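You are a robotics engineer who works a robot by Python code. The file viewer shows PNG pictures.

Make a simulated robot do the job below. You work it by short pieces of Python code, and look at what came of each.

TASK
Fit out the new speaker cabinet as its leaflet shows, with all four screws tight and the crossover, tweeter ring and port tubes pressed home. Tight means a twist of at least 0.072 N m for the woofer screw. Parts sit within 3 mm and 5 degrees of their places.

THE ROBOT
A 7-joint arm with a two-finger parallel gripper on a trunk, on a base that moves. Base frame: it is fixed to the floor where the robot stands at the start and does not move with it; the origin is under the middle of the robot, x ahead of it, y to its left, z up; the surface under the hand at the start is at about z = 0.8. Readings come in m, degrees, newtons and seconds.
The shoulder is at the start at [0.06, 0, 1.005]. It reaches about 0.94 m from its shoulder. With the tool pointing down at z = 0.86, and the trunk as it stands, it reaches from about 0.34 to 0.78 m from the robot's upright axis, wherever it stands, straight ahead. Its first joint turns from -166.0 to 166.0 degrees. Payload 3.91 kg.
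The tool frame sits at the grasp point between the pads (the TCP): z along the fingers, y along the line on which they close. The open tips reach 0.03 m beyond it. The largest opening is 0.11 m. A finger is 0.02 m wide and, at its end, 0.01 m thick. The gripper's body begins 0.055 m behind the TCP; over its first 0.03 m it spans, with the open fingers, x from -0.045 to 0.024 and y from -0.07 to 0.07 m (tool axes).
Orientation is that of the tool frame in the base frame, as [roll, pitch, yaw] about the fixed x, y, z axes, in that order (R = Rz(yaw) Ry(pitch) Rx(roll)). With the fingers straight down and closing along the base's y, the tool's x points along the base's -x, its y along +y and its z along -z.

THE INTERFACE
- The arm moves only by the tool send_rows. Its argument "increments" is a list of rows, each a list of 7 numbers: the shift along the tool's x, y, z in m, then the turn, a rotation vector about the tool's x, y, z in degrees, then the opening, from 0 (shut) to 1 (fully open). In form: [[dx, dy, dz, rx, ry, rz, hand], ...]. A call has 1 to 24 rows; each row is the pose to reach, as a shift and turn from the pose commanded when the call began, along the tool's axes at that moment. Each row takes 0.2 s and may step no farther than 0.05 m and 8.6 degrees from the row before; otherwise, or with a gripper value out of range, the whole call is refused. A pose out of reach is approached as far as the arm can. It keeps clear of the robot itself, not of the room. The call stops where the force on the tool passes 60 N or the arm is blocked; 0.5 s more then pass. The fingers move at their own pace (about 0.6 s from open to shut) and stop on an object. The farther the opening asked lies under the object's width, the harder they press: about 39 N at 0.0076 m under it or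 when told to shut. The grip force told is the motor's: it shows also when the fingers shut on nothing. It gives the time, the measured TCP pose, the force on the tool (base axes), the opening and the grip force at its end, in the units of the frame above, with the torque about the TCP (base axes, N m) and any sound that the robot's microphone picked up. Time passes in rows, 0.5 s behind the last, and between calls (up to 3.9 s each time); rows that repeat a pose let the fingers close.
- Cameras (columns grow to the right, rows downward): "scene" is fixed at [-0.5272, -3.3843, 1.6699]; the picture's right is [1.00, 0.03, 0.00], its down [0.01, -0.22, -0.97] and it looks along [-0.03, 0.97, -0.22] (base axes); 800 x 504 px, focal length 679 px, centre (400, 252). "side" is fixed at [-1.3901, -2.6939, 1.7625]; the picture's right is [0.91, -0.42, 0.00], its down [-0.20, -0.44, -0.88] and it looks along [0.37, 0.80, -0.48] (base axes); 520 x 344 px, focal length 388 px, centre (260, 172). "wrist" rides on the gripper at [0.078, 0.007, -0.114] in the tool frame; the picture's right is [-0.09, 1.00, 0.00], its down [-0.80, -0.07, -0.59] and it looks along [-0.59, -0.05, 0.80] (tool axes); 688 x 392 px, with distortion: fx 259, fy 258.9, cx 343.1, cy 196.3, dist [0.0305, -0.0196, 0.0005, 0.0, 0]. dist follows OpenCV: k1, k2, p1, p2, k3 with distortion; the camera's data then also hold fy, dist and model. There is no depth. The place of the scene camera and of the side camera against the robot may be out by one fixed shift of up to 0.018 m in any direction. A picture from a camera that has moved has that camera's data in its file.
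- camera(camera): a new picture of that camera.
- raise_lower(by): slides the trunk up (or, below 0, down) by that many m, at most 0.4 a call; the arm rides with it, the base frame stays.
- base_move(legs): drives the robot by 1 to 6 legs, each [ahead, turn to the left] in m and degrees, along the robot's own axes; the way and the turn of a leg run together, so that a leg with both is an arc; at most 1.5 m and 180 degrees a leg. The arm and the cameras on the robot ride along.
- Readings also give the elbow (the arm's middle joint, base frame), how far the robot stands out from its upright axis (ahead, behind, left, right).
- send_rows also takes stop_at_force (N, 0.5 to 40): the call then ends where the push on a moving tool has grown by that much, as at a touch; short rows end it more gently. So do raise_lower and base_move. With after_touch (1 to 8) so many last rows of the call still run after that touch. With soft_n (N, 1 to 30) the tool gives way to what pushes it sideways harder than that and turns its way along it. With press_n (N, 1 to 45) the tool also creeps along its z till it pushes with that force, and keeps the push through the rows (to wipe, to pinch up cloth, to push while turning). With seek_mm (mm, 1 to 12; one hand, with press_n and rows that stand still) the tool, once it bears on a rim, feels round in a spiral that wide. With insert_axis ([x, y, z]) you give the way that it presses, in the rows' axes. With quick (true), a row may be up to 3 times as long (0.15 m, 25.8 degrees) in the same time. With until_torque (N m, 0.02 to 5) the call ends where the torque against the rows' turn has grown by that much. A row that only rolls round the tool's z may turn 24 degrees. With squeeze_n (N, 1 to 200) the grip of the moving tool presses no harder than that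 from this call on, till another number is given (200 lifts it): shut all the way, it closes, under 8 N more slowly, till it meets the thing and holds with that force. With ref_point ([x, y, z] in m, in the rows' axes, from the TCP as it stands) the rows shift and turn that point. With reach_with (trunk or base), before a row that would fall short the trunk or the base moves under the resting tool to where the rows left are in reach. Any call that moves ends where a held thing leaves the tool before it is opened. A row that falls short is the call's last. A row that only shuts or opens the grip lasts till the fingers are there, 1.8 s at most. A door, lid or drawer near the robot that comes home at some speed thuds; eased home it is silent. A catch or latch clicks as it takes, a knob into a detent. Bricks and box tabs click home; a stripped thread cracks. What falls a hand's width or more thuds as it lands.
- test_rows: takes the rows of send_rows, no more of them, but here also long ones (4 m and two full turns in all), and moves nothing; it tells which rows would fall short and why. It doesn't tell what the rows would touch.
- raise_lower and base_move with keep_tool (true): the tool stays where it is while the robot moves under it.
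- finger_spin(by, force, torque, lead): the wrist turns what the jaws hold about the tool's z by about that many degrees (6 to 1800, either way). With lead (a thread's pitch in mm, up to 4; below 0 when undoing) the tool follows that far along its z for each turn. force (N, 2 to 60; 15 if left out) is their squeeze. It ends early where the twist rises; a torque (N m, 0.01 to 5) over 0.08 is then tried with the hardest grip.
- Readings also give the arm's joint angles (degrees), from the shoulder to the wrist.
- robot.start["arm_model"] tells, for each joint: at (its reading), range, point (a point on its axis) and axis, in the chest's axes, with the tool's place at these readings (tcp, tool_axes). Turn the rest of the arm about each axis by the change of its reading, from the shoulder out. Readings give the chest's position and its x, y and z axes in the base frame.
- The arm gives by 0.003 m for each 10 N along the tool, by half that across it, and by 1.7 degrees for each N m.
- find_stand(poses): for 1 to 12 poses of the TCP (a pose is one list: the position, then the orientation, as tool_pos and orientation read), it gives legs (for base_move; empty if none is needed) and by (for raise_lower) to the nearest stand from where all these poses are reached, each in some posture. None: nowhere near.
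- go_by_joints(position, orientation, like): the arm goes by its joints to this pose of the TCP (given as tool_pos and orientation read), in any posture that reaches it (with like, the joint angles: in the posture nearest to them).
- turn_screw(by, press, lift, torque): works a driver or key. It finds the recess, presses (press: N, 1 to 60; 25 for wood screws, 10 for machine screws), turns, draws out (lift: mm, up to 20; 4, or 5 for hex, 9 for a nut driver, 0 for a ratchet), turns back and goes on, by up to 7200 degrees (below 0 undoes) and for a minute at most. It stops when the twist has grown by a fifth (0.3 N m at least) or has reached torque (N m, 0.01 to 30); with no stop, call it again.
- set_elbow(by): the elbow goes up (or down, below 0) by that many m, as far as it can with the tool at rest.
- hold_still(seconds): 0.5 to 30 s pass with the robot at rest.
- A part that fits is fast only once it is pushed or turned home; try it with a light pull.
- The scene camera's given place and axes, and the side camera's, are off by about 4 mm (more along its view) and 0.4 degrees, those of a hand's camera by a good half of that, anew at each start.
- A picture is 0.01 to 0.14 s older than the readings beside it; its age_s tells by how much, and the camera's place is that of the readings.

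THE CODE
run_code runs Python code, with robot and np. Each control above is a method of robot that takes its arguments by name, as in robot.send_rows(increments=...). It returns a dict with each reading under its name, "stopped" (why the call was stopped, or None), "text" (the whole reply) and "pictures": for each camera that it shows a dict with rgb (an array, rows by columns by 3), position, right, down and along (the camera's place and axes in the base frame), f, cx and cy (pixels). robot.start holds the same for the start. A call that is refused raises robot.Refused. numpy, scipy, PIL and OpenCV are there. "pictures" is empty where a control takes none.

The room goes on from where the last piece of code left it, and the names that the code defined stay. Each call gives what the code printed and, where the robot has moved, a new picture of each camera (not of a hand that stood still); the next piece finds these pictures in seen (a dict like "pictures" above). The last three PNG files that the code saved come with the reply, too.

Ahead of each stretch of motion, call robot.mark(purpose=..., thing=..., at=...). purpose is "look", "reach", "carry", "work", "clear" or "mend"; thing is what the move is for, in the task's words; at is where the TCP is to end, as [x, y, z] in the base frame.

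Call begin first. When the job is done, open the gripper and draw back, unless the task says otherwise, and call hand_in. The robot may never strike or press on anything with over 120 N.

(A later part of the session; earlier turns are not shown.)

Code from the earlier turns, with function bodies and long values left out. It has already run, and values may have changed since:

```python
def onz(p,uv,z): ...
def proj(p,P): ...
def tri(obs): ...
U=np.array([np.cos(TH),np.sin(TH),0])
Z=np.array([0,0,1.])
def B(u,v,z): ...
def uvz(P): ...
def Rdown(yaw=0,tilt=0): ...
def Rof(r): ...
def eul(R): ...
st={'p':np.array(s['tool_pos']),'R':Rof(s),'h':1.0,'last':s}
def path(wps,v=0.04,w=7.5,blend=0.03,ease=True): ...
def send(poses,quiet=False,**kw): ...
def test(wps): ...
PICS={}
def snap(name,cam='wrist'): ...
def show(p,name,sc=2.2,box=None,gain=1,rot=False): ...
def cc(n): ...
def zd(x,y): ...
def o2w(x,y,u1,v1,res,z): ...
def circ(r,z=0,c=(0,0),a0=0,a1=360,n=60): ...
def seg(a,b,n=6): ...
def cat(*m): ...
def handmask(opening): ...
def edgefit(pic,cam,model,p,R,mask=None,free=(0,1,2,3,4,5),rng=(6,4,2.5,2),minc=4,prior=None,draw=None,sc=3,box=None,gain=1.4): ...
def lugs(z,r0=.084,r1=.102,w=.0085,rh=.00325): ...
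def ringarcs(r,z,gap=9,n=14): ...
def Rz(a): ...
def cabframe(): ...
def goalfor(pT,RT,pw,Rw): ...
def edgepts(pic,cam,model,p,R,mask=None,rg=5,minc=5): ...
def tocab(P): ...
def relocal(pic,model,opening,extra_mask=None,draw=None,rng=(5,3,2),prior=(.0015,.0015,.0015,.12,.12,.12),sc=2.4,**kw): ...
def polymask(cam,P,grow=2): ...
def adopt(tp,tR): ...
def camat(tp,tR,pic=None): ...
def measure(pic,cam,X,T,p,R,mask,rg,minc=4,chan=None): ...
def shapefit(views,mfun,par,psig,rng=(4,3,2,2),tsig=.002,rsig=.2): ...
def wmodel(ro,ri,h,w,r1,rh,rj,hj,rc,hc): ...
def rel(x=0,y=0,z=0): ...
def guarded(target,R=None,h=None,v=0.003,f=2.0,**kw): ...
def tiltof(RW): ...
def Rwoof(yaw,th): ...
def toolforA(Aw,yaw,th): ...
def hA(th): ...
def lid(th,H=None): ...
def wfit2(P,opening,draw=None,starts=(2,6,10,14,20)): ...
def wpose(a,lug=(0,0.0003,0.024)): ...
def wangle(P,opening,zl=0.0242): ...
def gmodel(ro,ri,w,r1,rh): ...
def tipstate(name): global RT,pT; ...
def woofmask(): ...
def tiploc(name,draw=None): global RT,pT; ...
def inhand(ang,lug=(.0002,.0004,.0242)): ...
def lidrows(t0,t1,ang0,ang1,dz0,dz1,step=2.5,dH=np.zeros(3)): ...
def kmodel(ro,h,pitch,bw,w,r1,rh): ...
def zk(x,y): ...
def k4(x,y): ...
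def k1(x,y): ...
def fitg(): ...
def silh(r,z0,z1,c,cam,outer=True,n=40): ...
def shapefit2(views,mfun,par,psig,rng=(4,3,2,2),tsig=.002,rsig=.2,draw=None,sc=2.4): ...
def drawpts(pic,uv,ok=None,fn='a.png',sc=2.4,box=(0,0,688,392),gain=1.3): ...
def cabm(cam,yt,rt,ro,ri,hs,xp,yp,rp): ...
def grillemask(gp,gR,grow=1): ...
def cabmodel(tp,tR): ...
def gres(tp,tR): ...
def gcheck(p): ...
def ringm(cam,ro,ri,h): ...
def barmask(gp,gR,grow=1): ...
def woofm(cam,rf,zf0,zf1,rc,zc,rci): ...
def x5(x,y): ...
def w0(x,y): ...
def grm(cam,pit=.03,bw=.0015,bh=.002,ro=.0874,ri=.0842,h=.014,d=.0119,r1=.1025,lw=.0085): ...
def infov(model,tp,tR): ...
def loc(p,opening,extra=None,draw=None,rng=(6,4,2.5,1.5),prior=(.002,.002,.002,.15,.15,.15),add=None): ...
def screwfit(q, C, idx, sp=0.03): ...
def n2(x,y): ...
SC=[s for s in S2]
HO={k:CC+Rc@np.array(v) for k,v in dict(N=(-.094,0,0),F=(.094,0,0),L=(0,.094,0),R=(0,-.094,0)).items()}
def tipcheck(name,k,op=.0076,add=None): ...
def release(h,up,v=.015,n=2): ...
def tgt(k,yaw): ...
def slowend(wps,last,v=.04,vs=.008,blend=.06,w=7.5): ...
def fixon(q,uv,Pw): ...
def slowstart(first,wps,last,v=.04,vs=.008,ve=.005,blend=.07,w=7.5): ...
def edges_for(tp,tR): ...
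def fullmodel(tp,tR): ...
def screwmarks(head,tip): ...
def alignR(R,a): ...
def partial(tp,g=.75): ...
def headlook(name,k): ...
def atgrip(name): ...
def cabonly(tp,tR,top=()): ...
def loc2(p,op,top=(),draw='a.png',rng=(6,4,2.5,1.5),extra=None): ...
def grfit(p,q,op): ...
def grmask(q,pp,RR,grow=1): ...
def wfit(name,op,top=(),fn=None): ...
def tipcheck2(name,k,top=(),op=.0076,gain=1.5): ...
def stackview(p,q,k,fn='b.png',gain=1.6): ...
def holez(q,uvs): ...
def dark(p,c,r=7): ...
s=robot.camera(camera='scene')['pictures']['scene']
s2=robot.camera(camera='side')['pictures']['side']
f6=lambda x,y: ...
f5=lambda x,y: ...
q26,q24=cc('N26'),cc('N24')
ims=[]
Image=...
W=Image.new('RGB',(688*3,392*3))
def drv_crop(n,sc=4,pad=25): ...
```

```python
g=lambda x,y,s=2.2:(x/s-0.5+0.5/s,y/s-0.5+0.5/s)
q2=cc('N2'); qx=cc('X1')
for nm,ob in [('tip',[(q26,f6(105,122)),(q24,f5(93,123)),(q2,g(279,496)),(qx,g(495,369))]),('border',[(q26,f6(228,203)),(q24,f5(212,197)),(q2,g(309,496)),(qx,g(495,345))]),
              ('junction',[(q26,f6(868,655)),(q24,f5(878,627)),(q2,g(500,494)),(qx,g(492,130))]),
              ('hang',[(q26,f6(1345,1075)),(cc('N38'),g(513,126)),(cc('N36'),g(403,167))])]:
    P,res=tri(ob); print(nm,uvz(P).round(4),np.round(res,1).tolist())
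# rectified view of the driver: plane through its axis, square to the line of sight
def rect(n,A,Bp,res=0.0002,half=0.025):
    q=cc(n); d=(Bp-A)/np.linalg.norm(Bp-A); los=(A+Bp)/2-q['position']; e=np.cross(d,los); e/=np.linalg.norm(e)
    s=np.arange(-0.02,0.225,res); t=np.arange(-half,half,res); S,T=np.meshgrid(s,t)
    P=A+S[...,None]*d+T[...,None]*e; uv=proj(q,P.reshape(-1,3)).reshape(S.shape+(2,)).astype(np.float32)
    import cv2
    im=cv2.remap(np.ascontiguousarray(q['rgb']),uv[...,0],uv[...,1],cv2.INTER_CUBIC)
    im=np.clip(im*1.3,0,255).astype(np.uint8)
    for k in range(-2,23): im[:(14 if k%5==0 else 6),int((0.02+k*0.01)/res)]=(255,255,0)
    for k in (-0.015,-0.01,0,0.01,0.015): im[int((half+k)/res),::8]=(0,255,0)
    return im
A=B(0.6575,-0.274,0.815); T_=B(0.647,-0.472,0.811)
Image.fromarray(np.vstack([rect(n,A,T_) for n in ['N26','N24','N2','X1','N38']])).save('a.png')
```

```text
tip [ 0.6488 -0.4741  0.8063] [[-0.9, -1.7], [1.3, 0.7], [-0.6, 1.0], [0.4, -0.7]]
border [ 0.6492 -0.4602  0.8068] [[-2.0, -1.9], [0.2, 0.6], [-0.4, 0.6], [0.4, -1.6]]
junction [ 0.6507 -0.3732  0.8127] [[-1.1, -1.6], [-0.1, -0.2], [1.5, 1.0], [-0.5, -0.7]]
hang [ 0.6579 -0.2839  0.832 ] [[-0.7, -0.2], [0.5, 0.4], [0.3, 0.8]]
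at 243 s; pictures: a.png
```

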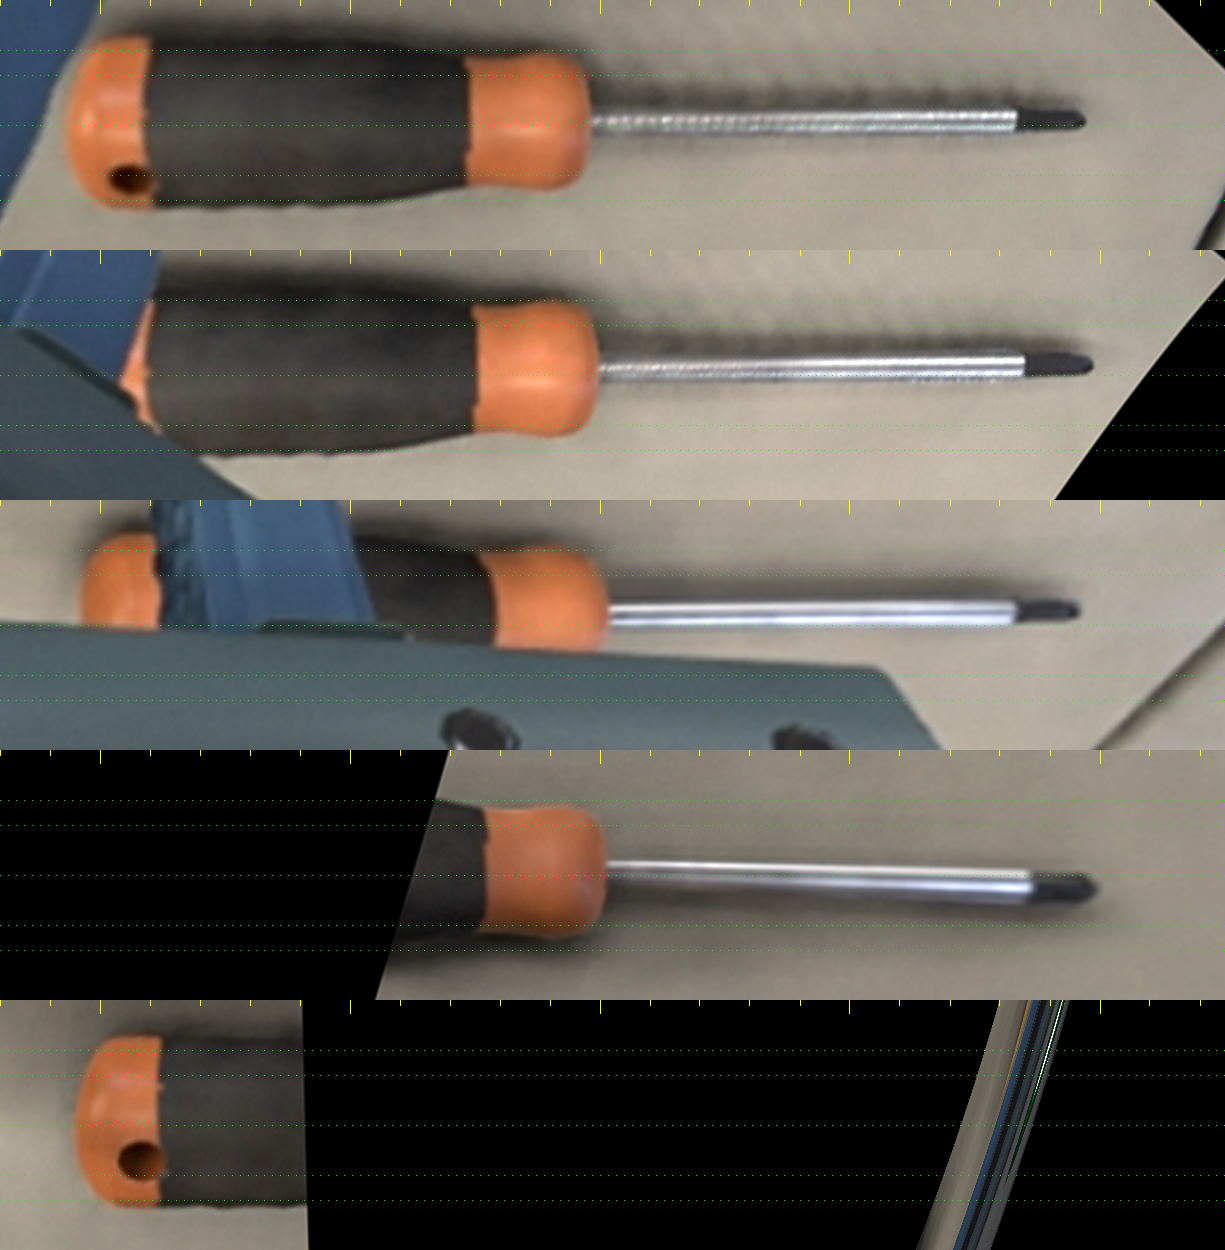

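```python
from scipy.spatial.transform import Rotation as Rot
TIP0=B(0.6488,-0.4741,0.8055); REAR0=B(0.6558,-0.270,0.8180)
dax=(TIP0-REAR0); LD=np.linalg.norm(dax); dax/=LD
dh=dax*[1,1,0]; dh/=np.linalg.norm(dh)
def Rlean(a,dh=dh):
    """fingers lean by a (deg) toward dh, camera on the dh side"""
    a=np.radians(a); z=np.sin(a)*dh-np.cos(a)*Z; x=np.cos(a)*dh+np.sin(a)*Z
    return np.column_stack([x,np.cross(z,x),z])
print(LD, eul(Rlean(0)), eul(Rdown(88)), eul(st['R']))
G0=REAR0+0.023*dax; zp=0.019
Rg=Rlean(15); pg=G0-zp*Rg[:,2]; print(uvz(pg))
Lg=LD-0.023
def arcpose(el,lean):
    e=np.radians(el); G=TIP0*[1,1,0]+Z*0.8025-dh*Lg*np.cos(e)+Z*Lg*np.sin(e); R=Rlean(lean); return G-zp*R[:,2],R
wps=[(B(0.62,-0.22,1.02),Rlean(5)),(pg-0.06*Rg[:,2],Rg),(pg,Rg),arcpose(25,30),arcpose(45,45),(B(0.63,-0.29,1.01),Rlean(0)),(B(0.63,-0.29,0.96),Rlean(0)),(B(0.6,-0.25,1.15),Rlean(0))]
for k in 'RFLN': wps.append((HO[k]*[1,1,0]+Z*1.13,Rlean(0)))
print({k:uvz(HO[k]).round(4) for k in HO})
print(test(wps))
print(robot.start['arm_model'])
```

```text
0.20460219940166824 [-180.        0.      -74.6643] [-180.     0.   -74.7] [-179.9531   -0.3779  -71.46  ]
[ 0.6552 -0.288   0.8349]
{'N': array([0.3966, 0.1471, 0.9502]), 'F': array([0.5845, 0.149 , 0.9502]), 'L': array([0.4896, 0.2421, 0.9502]), 'R': array([0.4915, 0.0541, 0.9502])}
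every row is in reach
None
{'at': [-4.69, -4.91, 8.2, 92.04, 0.7, 92.82, 12.9], 'range': [[-164.0, 164.0], [-84.0, 118.0], [-147.0, 147.0], [2.0, 147.0], [-164.0, 164.0], [-115.0, 115.0], [-172.0, 172.0]], 'point': [[0.06, -0.0001, -0.1599], [0.06, -0.0001, 0.0001], [0.0503, -0.0009, 0.1136], [0.0643, 0.0056, 0.3819], [0.1714, 0.0306, 0.4251], [0.4031, 0.0837, 0.4369], [0.4031, 0.0837, 0.3669]], 'axis': [[0.0, 0.0001, -1.0], [-0.0818, 0.9966, 0.0001], [-0.0854, -0.0071, 0.9963], [-0.2226, 0.9748, -0.0121], [0.9736, 0.2229, 0.0493], [-0.2232, 0.9748, 0.0001], [0.0, 0.0001, -1.0]], 'slides': [False, False, False, False, False, False, False], 'tcp': [0.4031, 0.0837, 0.2319], 'tool_axes': [[-1.0, 0.0001, 0.0], [0.0001, 1.0, 0.0001], [0.0, 0.0001, -1.0]]}
at 243 s; pictures: scene, wrist, side
```

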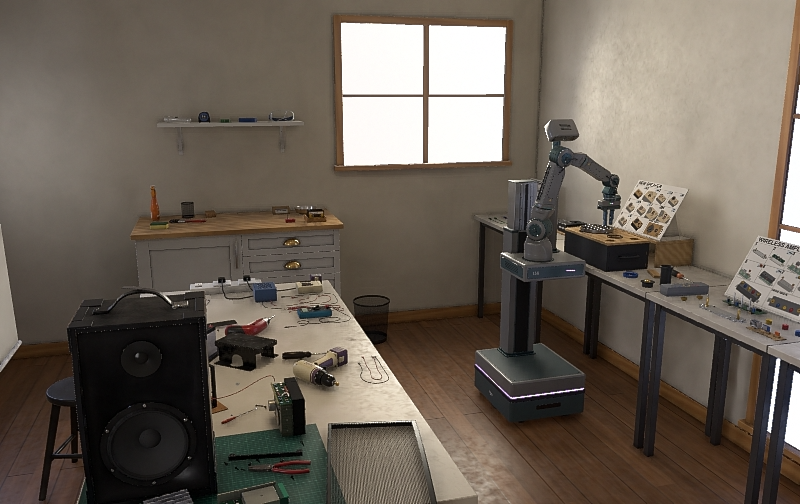

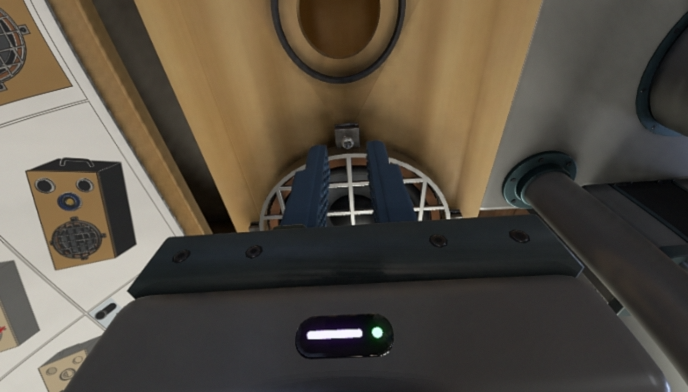

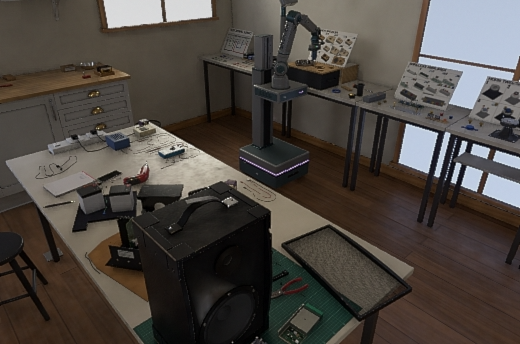

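```python
pre=pg-0.05*Rg[:,2]
robot.mark(purpose='reach',thing='screwdriver',at=[float(x) for x in pg])
r=send(slowend([(B(0.625,-0.245,1.025),Rlean(8),0.45),(pg-0.075*Rg[:,2],Rg,0.55)],(pre,Rg,0.55),blend=0.09))
snap('D1'); q=cc('D1'); show(PICS['D1'],'a.png')
print(uvz(r['tool_pos']),uvz(pre),r['orientation'],eul(Rg))
```

```text
t 246.5 uvz [ 0.6537 -0.2712  0.88  ] ori [-180.0, -14.9, -75.5] F(uvz) [ 0.5 -0.1  1.3] T(uvz) [-0.01  0.01  0.01] open 0.0605 ff 0.1 q [-46.8, 51.3, 30.5, 74.1, -43.6, 61.0, -87.9] | stop: None
   > joints allow a turn about the tool's z of: [320.0, -90.0]
   > stops so far: 1
[ 0.6537 -0.2712  0.88  ] [ 0.6556 -0.2751  0.8832] [-180.0, -14.9, -75.5] [-180.      -15.      -74.6643]
at 246 s; pictures: scene, wrist, side, a.png
```

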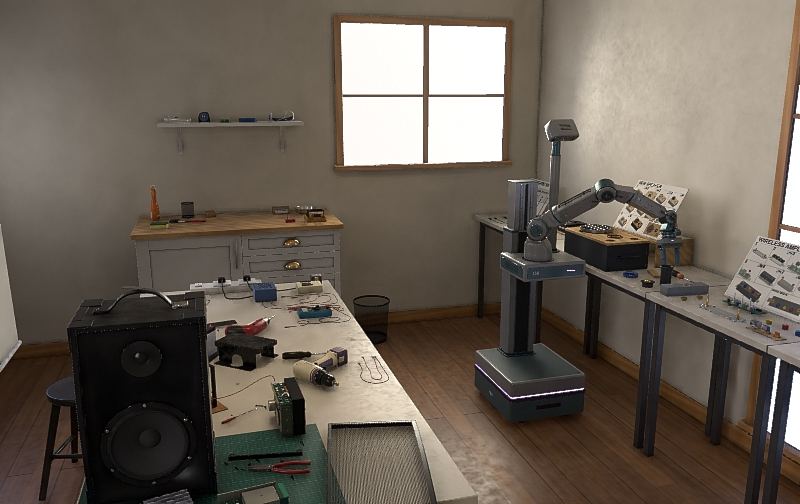

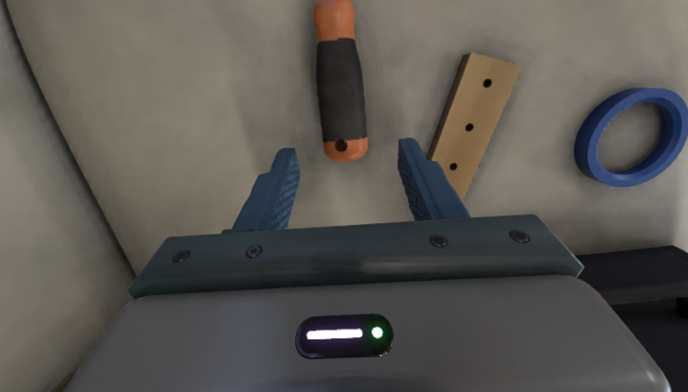

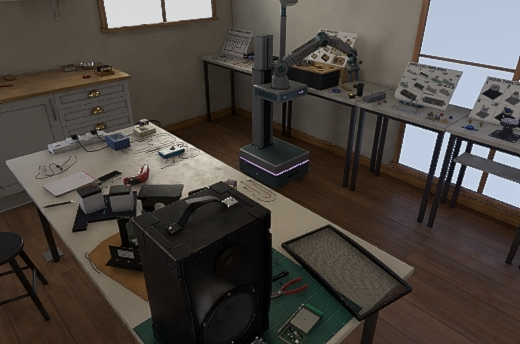

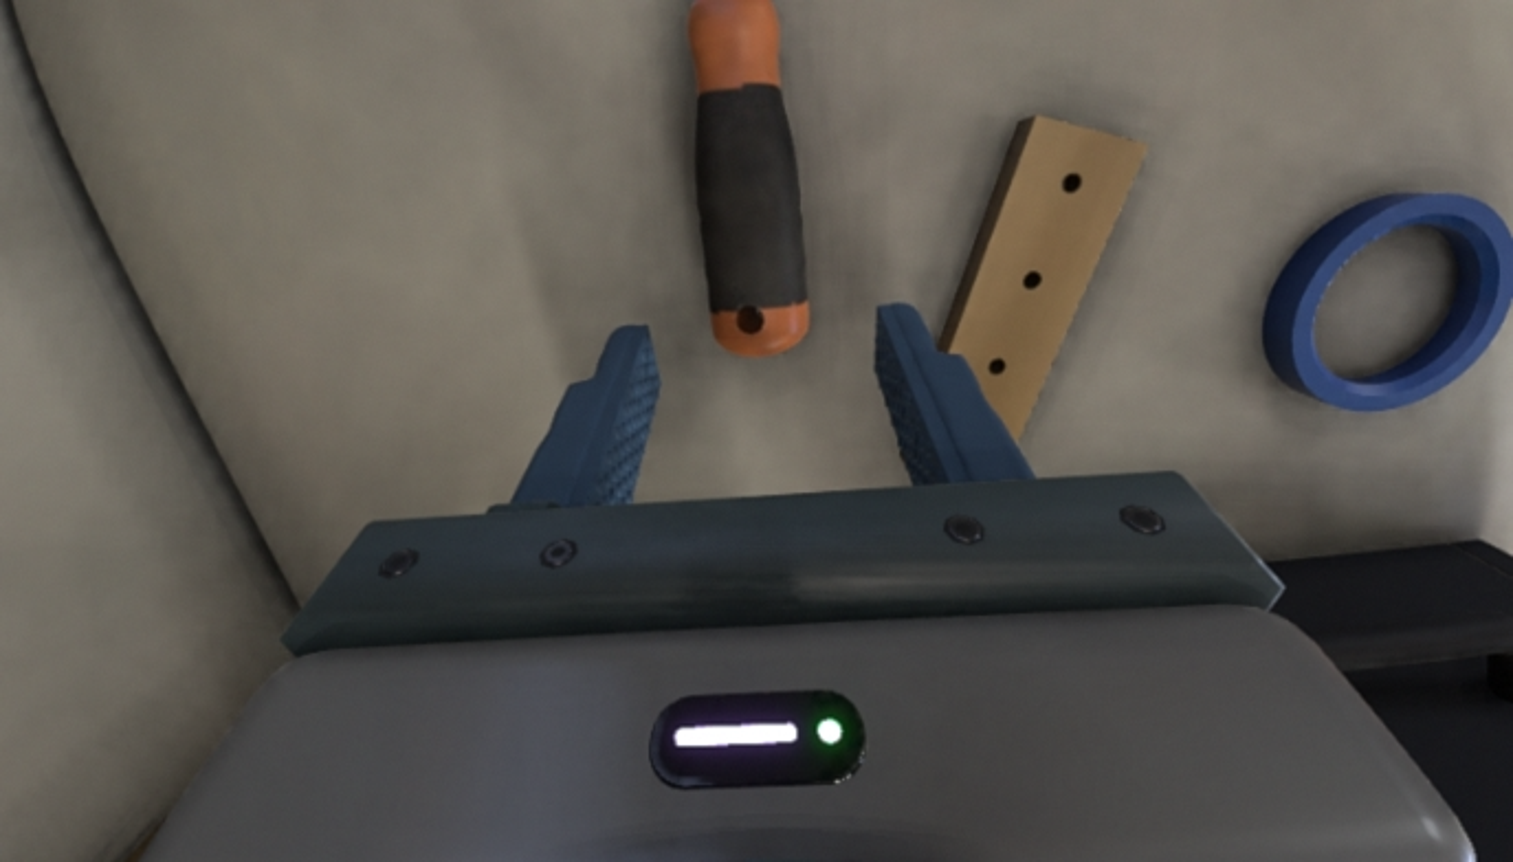

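```python
Image.fromarray(np.vstack([rect('D1',REAR0,TIP0),rect('N26',REAR0,TIP0),rect('N38',REAR0,TIP0)])).save('a.png')
for k,px in zip((3,2,1),[(1072,182),(1032,280),(997,366)]):
    c=dark(PICS['D1'],g(*px),r=7); print(k,c,uvz(onz(q,c,0.813)).round(4),uvz(SC[k]).round(4))
P,res=tri([(q26,f6(1345,1075)),(cc('N38'),g(513,126)),(cc('N36'),g(403,167)),(q,g(750,319))]); print(uvz(P),np.round(res,1))
print(uvz(onz(q,g(750,319),0.834)))
```

```text
3 [486.9215  82.7563] [ 0.5534 -0.3097  0.813 ] [ 0.5569 -0.3106  0.8226]
2 [468.9294 126.9654] [ 0.5639 -0.2814  0.813 ] [ 0.5667 -0.2823  0.8226]
1 [452.9383 166.2226] [ 0.5745 -0.2531  0.813 ] [ 0.5766 -0.2539  0.8226]
[ 0.6573 -0.2841  0.8329] [[-0.7 -0.1]
 [ 0.7  0.3]
 [ 0.3  0.7]
 [-0.1  0.1]]
[ 0.6571 -0.2844  0.834 ]
at 246 s; pictures: a.png
```

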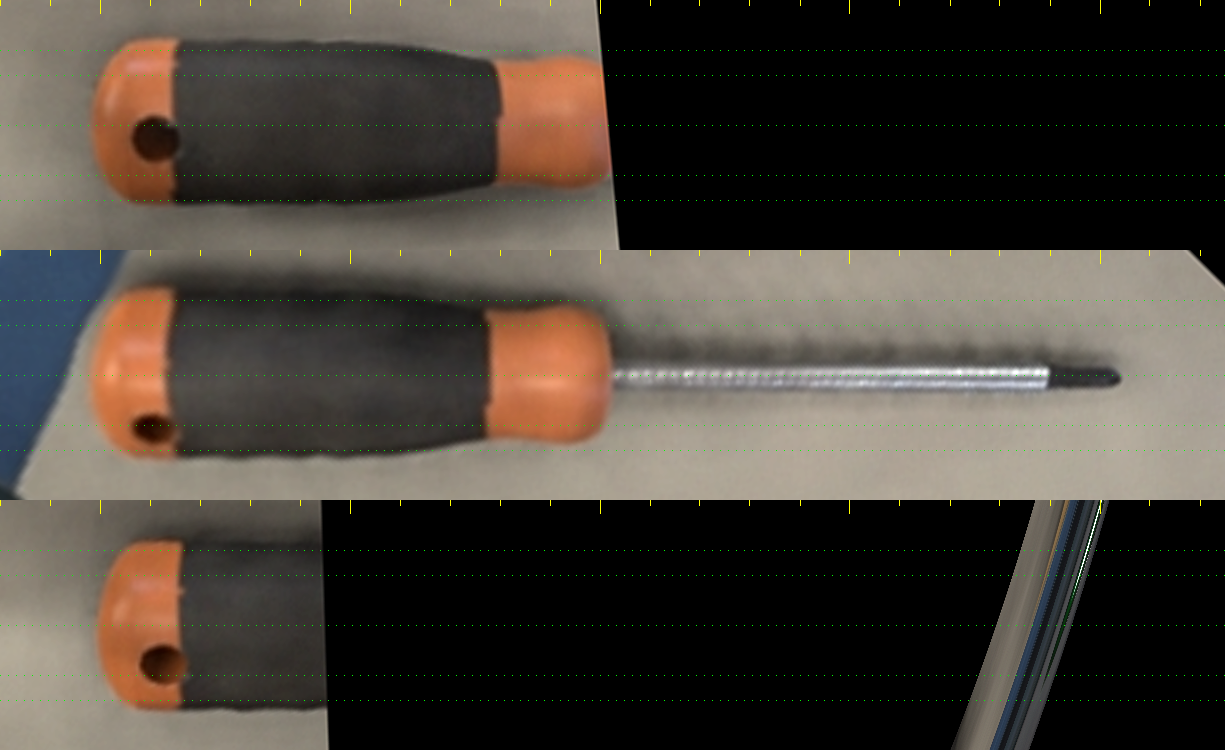

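```python
adopt(np.array(r['tool_pos']),Rof(r))
robot.mark(purpose='reach',thing='screwdriver',at=[float(x) for x in pg])
Rg=Rlean(15,Rz(-0.4)@dh)
ps=path([(pg+Z*0.0005,Rg,0.42)],v=0.012)
ps+= [(ps[-1][0],ps[-1][1],0.0)]
r=send(ps,squeeze_n=2.5)
snap('D2'); show(PICS['D2'],'a.png'); print(uvz(pg))
```

```text
t 249.6 uvz [ 0.6545 -0.2871  0.8349] ori [180.0, -14.9, -74.8] F(uvz) [-0.6 -0.8  0. ] T(uvz) [-0.05  0.01 -0.04] open 0.0333 ff 4.5 q [-46.8, 55.8, 28.8, 72.9, -45.6, 57.4, -88.2] | stop: None
   > joints allow a turn about the tool's z of: [320.0, -90.0]
   > stops so far: 1
[ 0.6552 -0.288   0.8349]
at 250 s; pictures: scene, wrist, side, a.png
```

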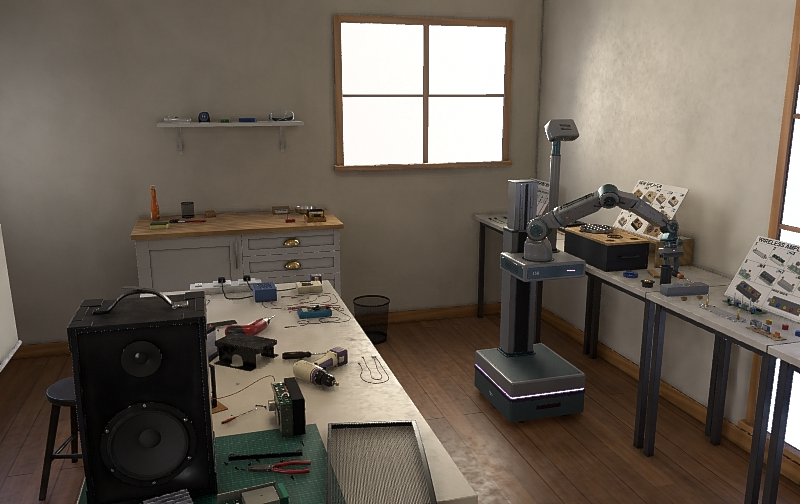

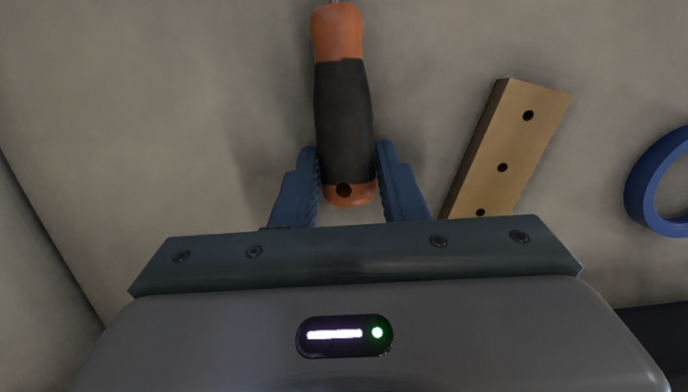

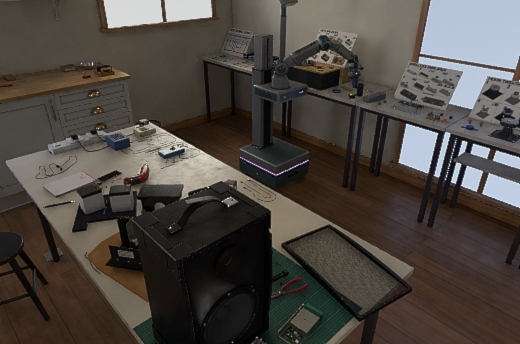

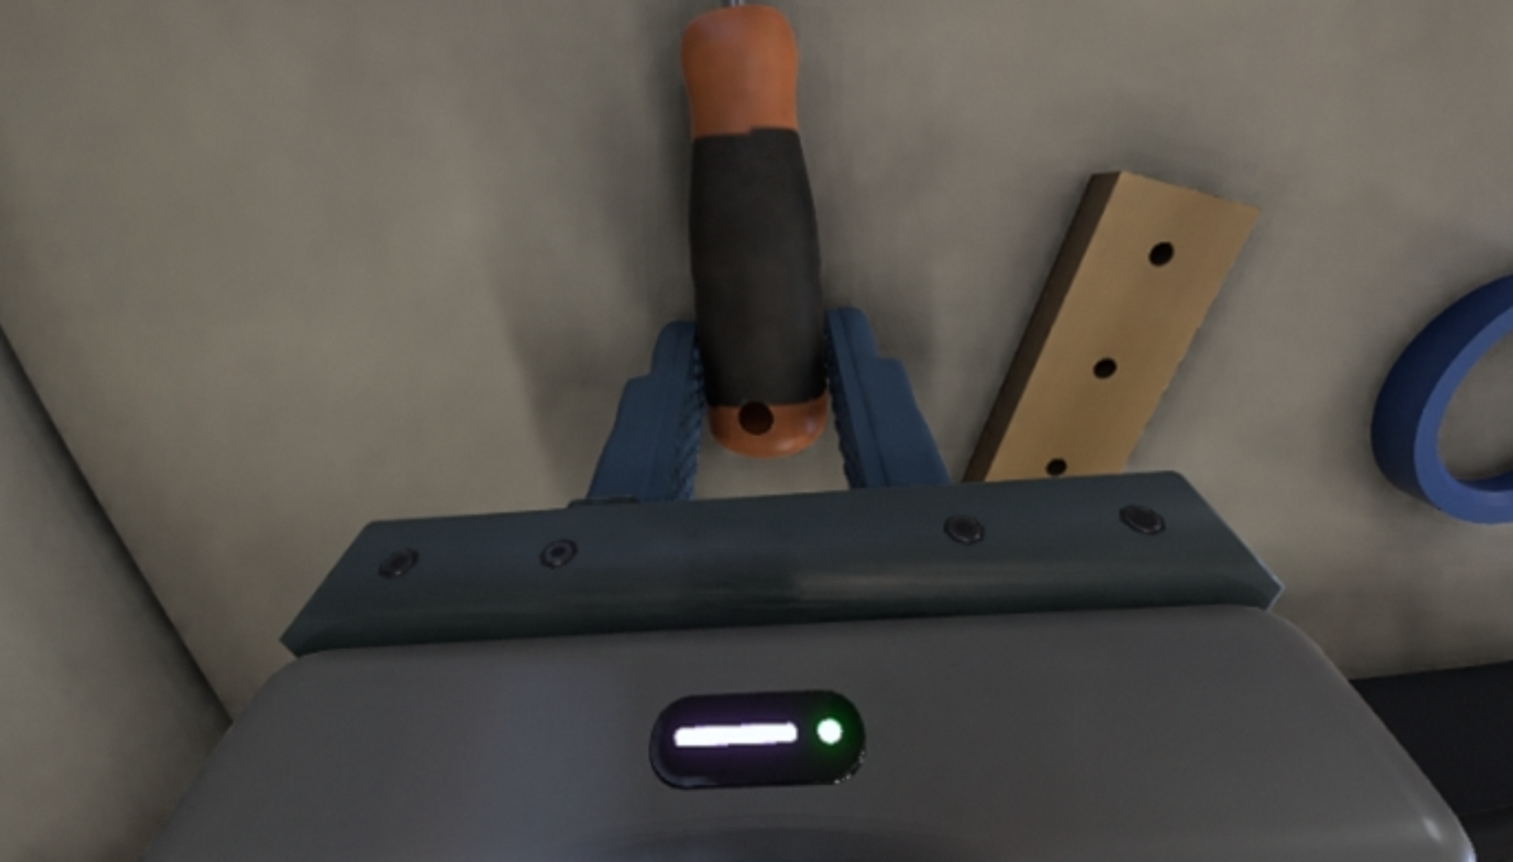

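```python
dh=Rz(-0.4)@dh
def Rlean(a,d=None):
    d=dh if d is None else d
    a=np.radians(a); z=np.sin(a)*d-np.cos(a)*Z; x=np.cos(a)*d+np.sin(a)*Z
    return np.column_stack([x,np.cross(z,x),z])
Gn=st['p']+zp*st['R'][:,2]
el0=np.degrees(np.arcsin((Gn[2]-0.8025)/Lg)); PIV=Gn+dh*Lg*np.cos(np.radians(el0)); PIV[2]=0.8025
def arcpose(el,lean):
    e=np.radians(el); G=PIV-dh*Lg*np.cos(e)+Z*Lg*np.sin(e); R=Rlean(lean); return G-zp*R[:,2],R
n=12; ps=[]
for i in range(1,n+1):
    s=i/n; s=s*s*(3-2*s)
    p,R=arcpose(el0+(42-el0)*s,15+(47-15)*s); ps.append((p,R,0.0))
print(el0,uvz(PIV),uvz(ps[-1][0]))
robot.mark(purpose='carry',thing='screwdriver',at=[float(x) for x in ps[-1][0]])
r=send(ps)
snap('D3'); show(PICS['D3'],'a.png')
```

```text
4.609664473768036 [ 0.6475 -0.4738  0.8025] [ 0.6537 -0.3251  0.937 ]
t 252.6 uvz [ 0.6526 -0.3273  0.937 ] ori [-179.9, -46.4, -74.6] F(uvz) [ 1.5 -0.4 -0.3] T(uvz) [-0.   -0.01 -0.01] open 0.0195 ff 0.0 q [-59.4, 46.3, 13.6, 78.3, -66.9, 59.7, -71.2] | stop: stopped in row 12: the held thing left the tool; the commanded pose is now the measured one
   > joints allow a turn about the tool's z of: [310.0, -100.0]
   > stops so far: 1
   > stopped in row 12: the held thing left the tool; the commanded pose is now the measured one
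at 253 s; pictures: scene, wrist, side, a.png
```

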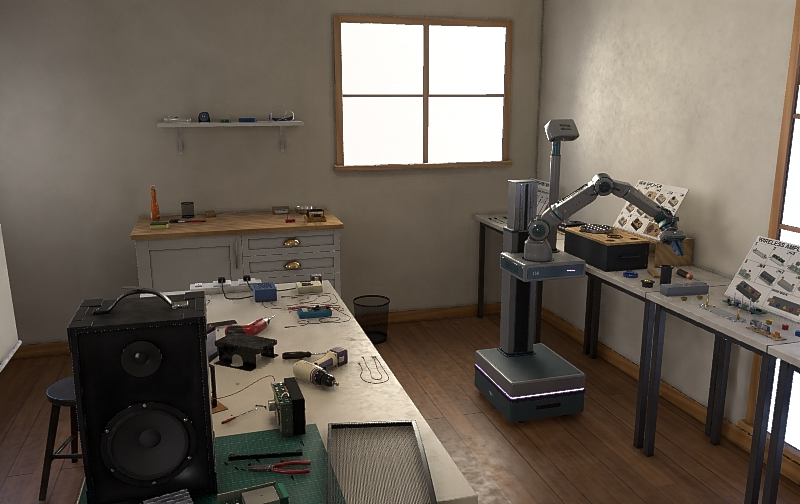

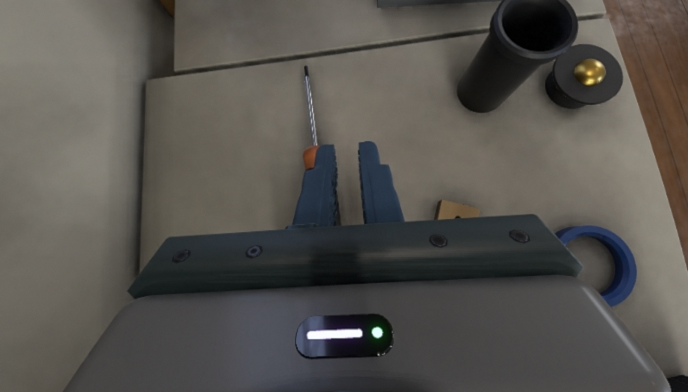

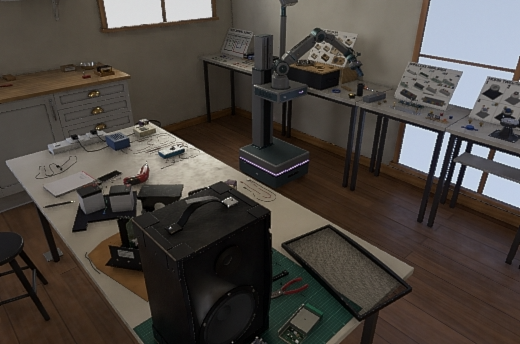

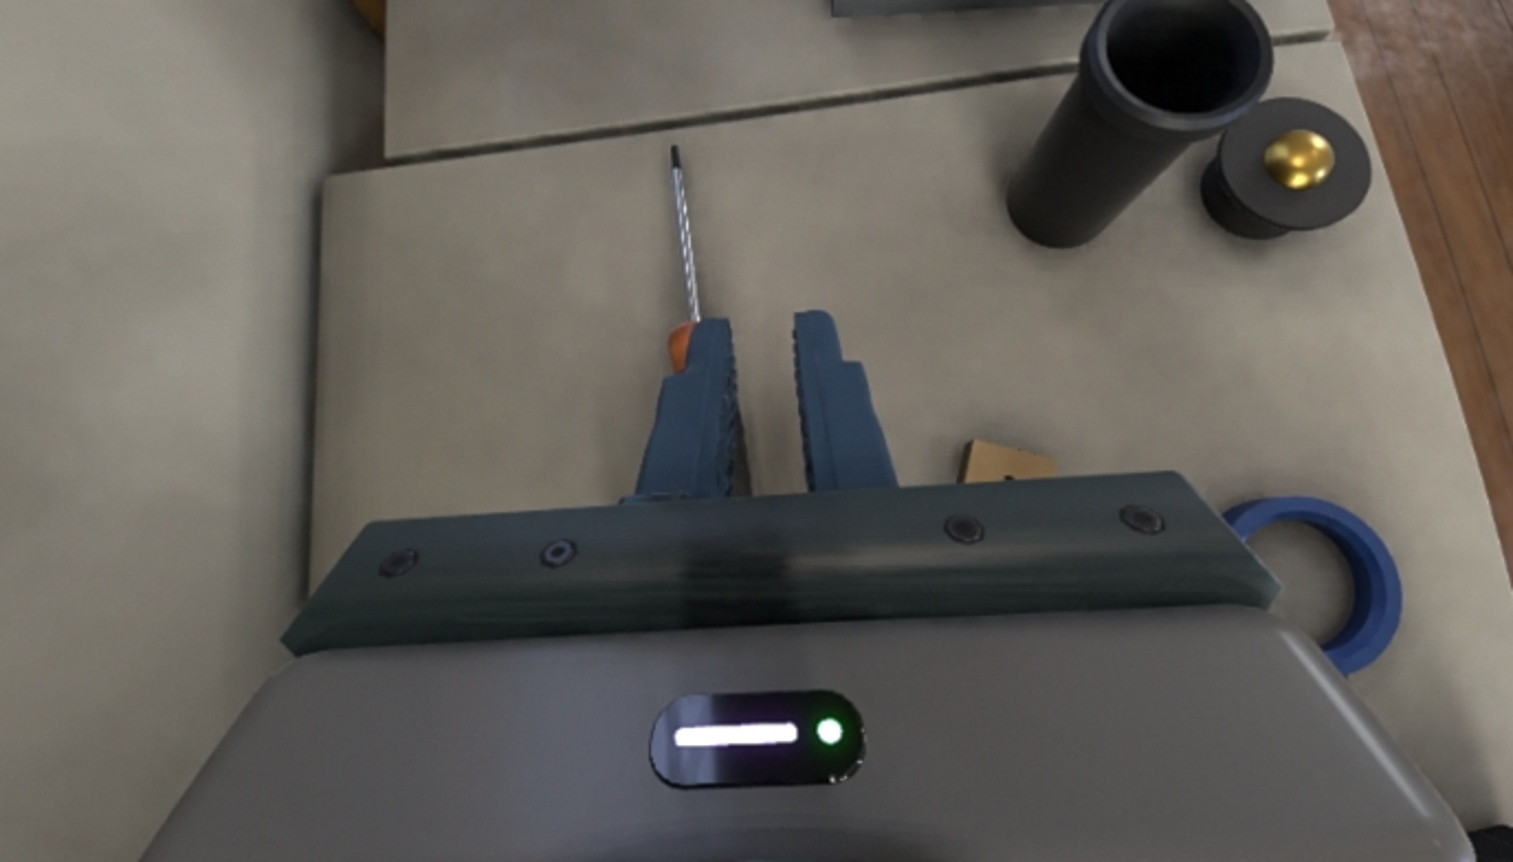

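```python
print(r['text'])
print(st['p'],st['h'])
q=cc('D3')
print('tip',uvz(onz(q,g(674,146),0.8055)),'junction',uvz(onz(q,g(697,322),0.8125)))
h=robot.hold_still(seconds=0.5); print(h['text'])
snap('D3b'); show(PICS['D3b'],'a.png',sc=5,box=(250,40,450,240),gain=1.3)
s=robot.camera(camera='scene')['pictures']['scene']; show(s,'b.png',sc=8,box=(600,200,740,310),gain=1.3)
```

```text
time_s: 252.6
tool_pos: [0.7204, -0.1184, 0.937]
orientation: [-179.9, -46.4, -74.6]
force: [1.5, 0.1, -0.3]
torque: [0.0, -0.01, -0.01]
opening: 0.0195
finger_force: 0.0
joint angles: [-59.4, 46.3, 13.6, 78.3, -66.9, 59.7, -71.2]
elbow: [0.3689, 0.0144, 1.2387]
joints allow a turn about the tool's z of: [310.0, -100.0]
trunk travel left (down, up): [-0.449, 0.161]
robot x, y, heading: [0.0516, 0.1299, -72.1]
stands out: [0.47, 0.25, 0.617, 0.258]
chest position: [0.0544, 0.1296, 1.004]
chest axes: [[0.3085, -0.9512, 0.0], [0.9512, 0.3085, -0.0003], [0.0003, 0.0, 1.0]]
stops so far: 1
stopped in row 12: the held thing left the tool; the commanded pose is now the measured one
[ 0.7204 -0.1184  0.937 ] 0.0
tip [ 0.691  -0.5002  0.8055] junction [ 0.6854 -0.4007  0.8125]
time_s: 253.8
tool_pos: [0.7209, -0.1181, 0.9369]
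orientation: [-180.0, -46.4, -74.6]
force: [1.1, 0.3, -0.1]
mean force: [-0.13, 0.16, -0.26]
torque: [0.02, 0.03, 0.0]
opening: 0.0
finger_force: 21.0
joint angles: [-59.4, 46.4, 13.6, 78.2, -66.8, 59.8, -71.3]
elbow: [0.368, 0.0144, 1.2374]
trunk travel left (down, up): [-0.449, 0.161]
robot x, y, heading: [0.0516, 0.1299, -72.1]
stands out: [0.469, 0.25, 0.618, 0.258]
chest position: [0.0544, 0.1296, 1.0039]
chest axes: [[0.3086, -0.9512, 0.0], [0.9512, 0.3086, -0.0003], [0.0003, 0.0001, 1.0]]
stops so far: 1
at 254 s; pictures: scene, wrist, side, a.png, b.png
```

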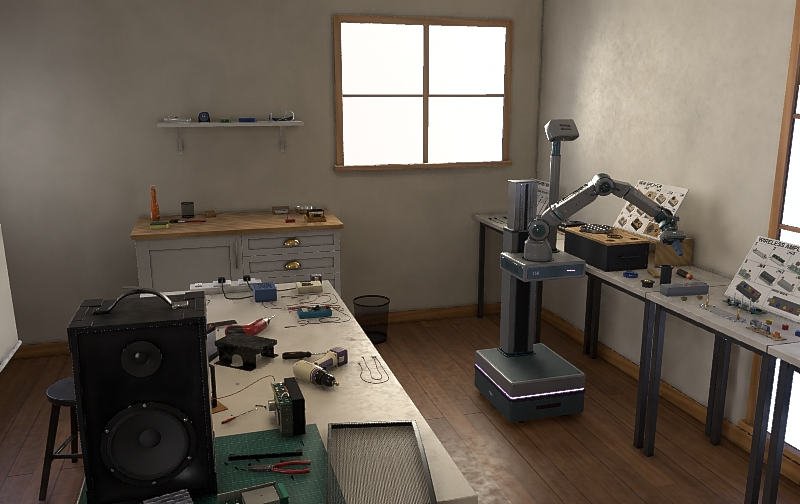

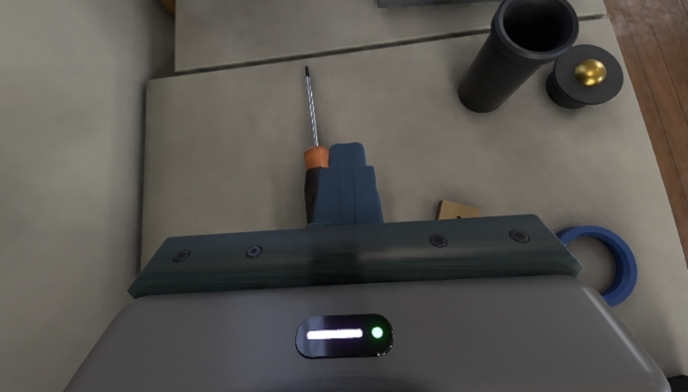

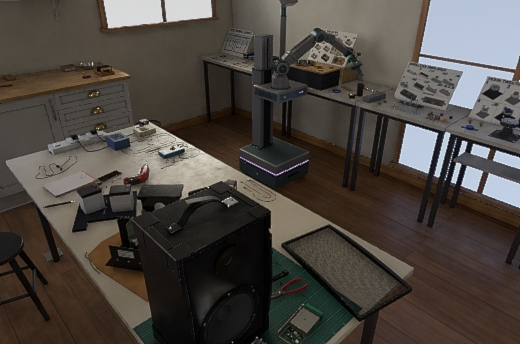

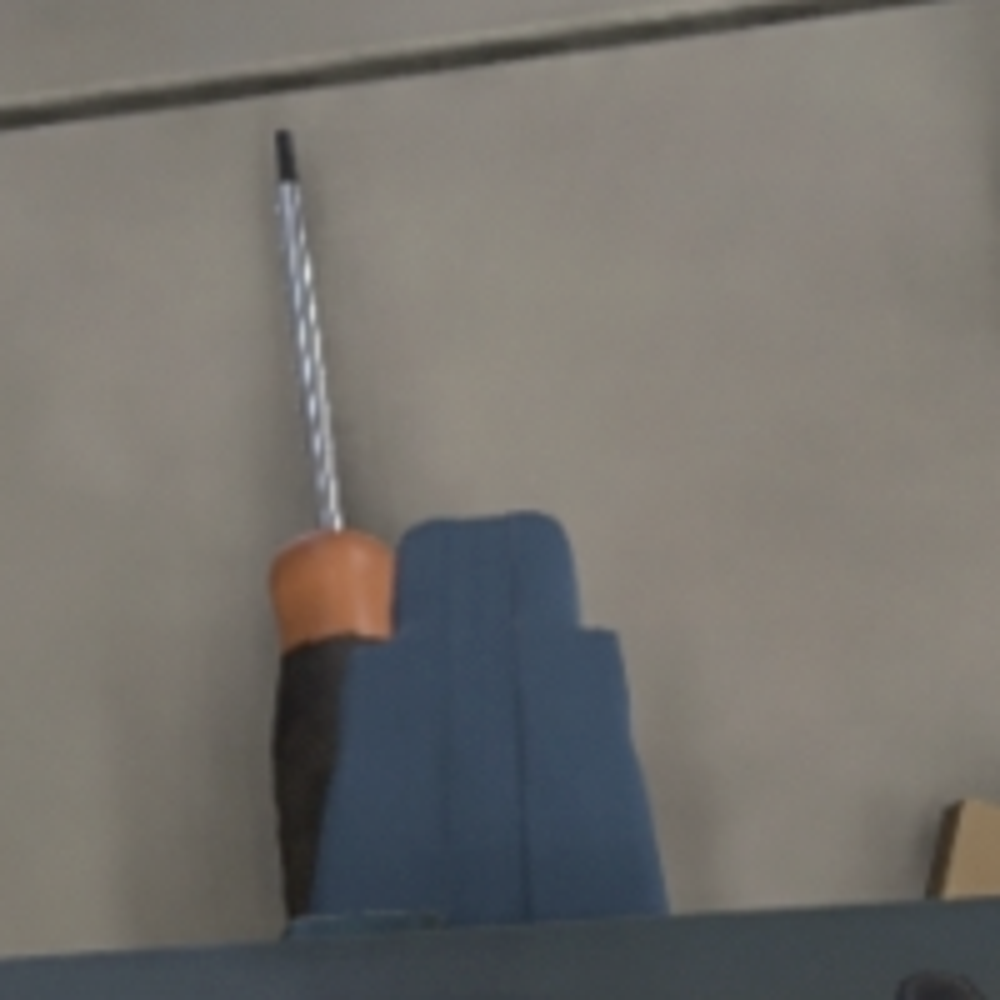

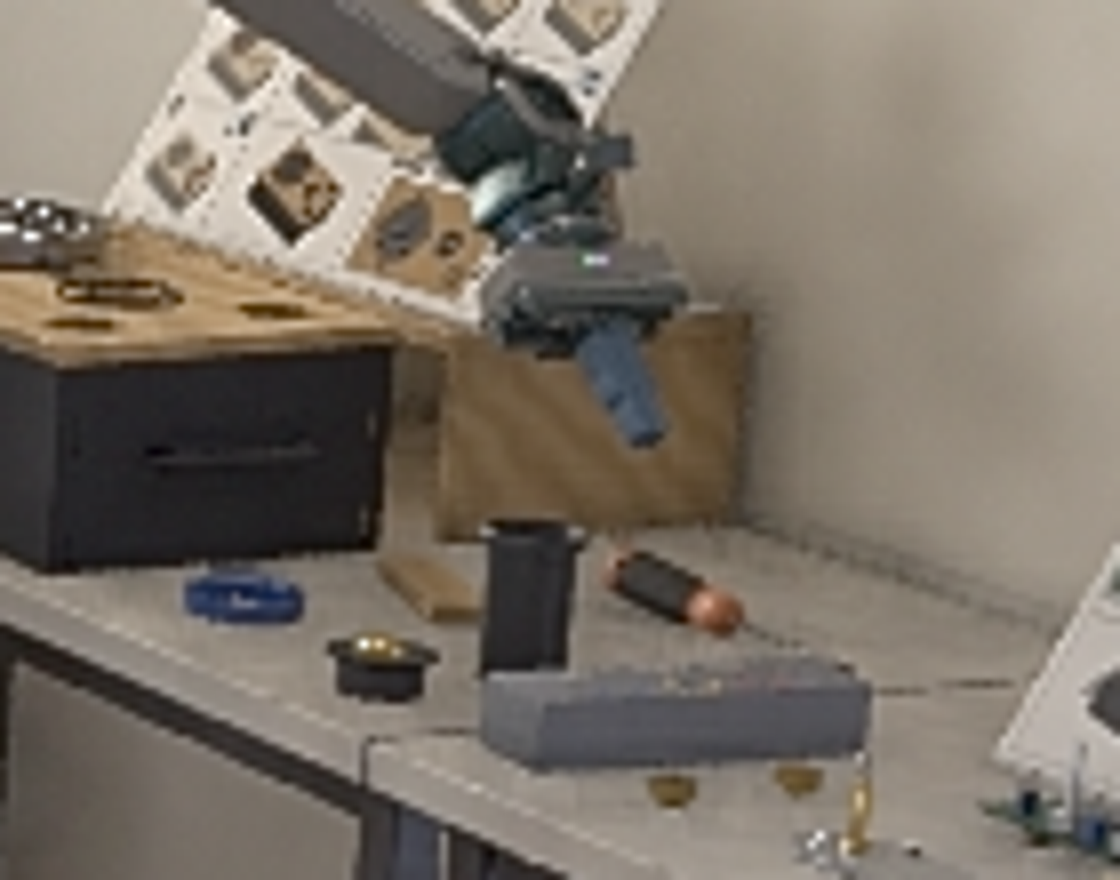

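```python
q=cc('D3b')
f3=lambda x,y:(250+x/5-0.4,40+y/5-0.4)
TIP1=onz(q,f3(282,130),0.8063); J1=onz(q,f3(335,530),0.8133)
d1=(TIP1-J1)/np.linalg.norm(TIP1-J1); REAR1=TIP1-LD*d1
print(uvz(TIP1),uvz(J1),uvz(REAR1))
dh1=d1*[1,1,0]/np.linalg.norm(d1[:2])
zp=0.018; Rg=Rlean(30,dh1); G1=REAR1+0.024*d1; pg=G1-zp*Rg[:,2]; pre=pg-0.045*Rg[:,2]
print(uvz(G1),uvz(pg),uvz(pre))
# planned stand-up
ah=Rz(-33)@U
def Rfw(a,ah=ah):
    """fingers lean by a toward ah, camera on the robot's side"""
    a=np.radians(a); z=np.sin(a)*ah-np.cos(a)*Z; x=-np.cos(a)*ah-np.sin(a)*Z
    return np.column_stack([x,np.cross(z,x),z])
TS=B(0.635,-0.32,0.8005); GS=TS+0.18*(np.cos(np.radians(5))*Z-np.sin(np.radians(5))*ah)
test([(pre,Rg),(pg,Rg),(pg+Z*0.1,Rlean(10,dh1)),(GS+Z*0.03-zp*Rfw(61)[:,2],Rfw(61)),(GS-zp*Rfw(30)[:,2],Rfw(30)),(GS-zp*Rfw(5)[:,2],Rfw(5))])
```

```text
[ 0.6908 -0.5001  0.8063] [ 0.6849 -0.4006  0.8133] [ 0.6789 -0.2964  0.8206]
[ 0.6802 -0.3203  0.8189] [ 0.6797 -0.3113  0.8345] [ 0.6784 -0.2888  0.8735]
every row is in reach
at 254 s; pictures: scene, wrist, side
```

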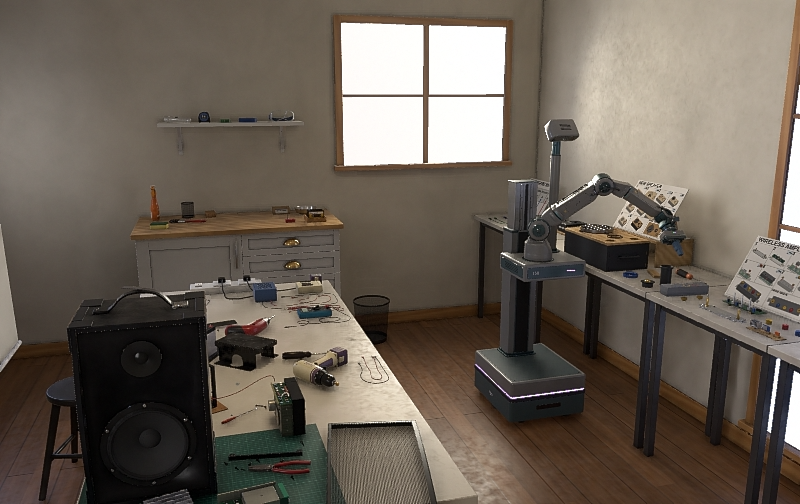

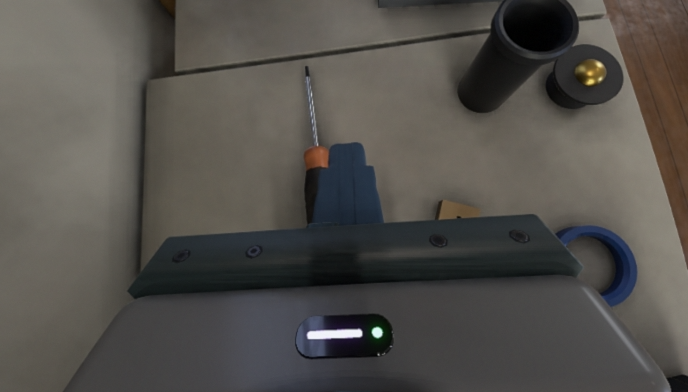

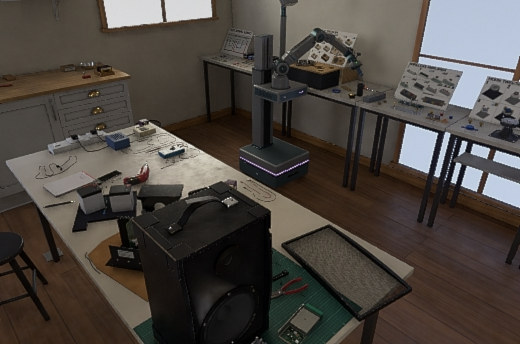

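```python
Rg=Rlean(27,dh1); pg=G1-zp*Rg[:,2]; pre=pg+Z*0.04
robot.mark(purpose='mend',thing='screwdriver',at=[float(x) for x in pg])
ps=path([(pre+Z*0.012,Rg,0.55),(pre,Rg,0.55)],v=0.018,w=5,blend=0.02)
ps=[(p,R,min(0.55,0.2*(i+1))) for i,(p,R,h) in enumerate(ps)]
r=send(ps,squeeze_n=200)
snap('D4'); q=cc('D4'); show(PICS['D4'],'a.png'); print(uvz(pre))
Image.fromarray(np.vstack([rect('D4',REAR1,TIP1),rect('D3b',REAR1,TIP1)])).save('b.png')
```

```text
t 255.5 uvz [ 0.6788 -0.3124  0.8742] ori [-179.9, -27.1, -69.5] F(uvz) [ 0.4  0.6 -0.3] T(uvz) [0.01 0.05 0.03] open 0.0604 ff 0.1 q [-52.0, 54.1, 23.6, 69.8, -53.5, 57.1, -88.3] | stop: None
   > joints allow a turn about the tool's z of: [320.0, -90.0]
   > stops so far: 1
[ 0.6798 -0.3121  0.875 ]
at 255 s; pictures: scene, wrist, side, a.png, b.png
```

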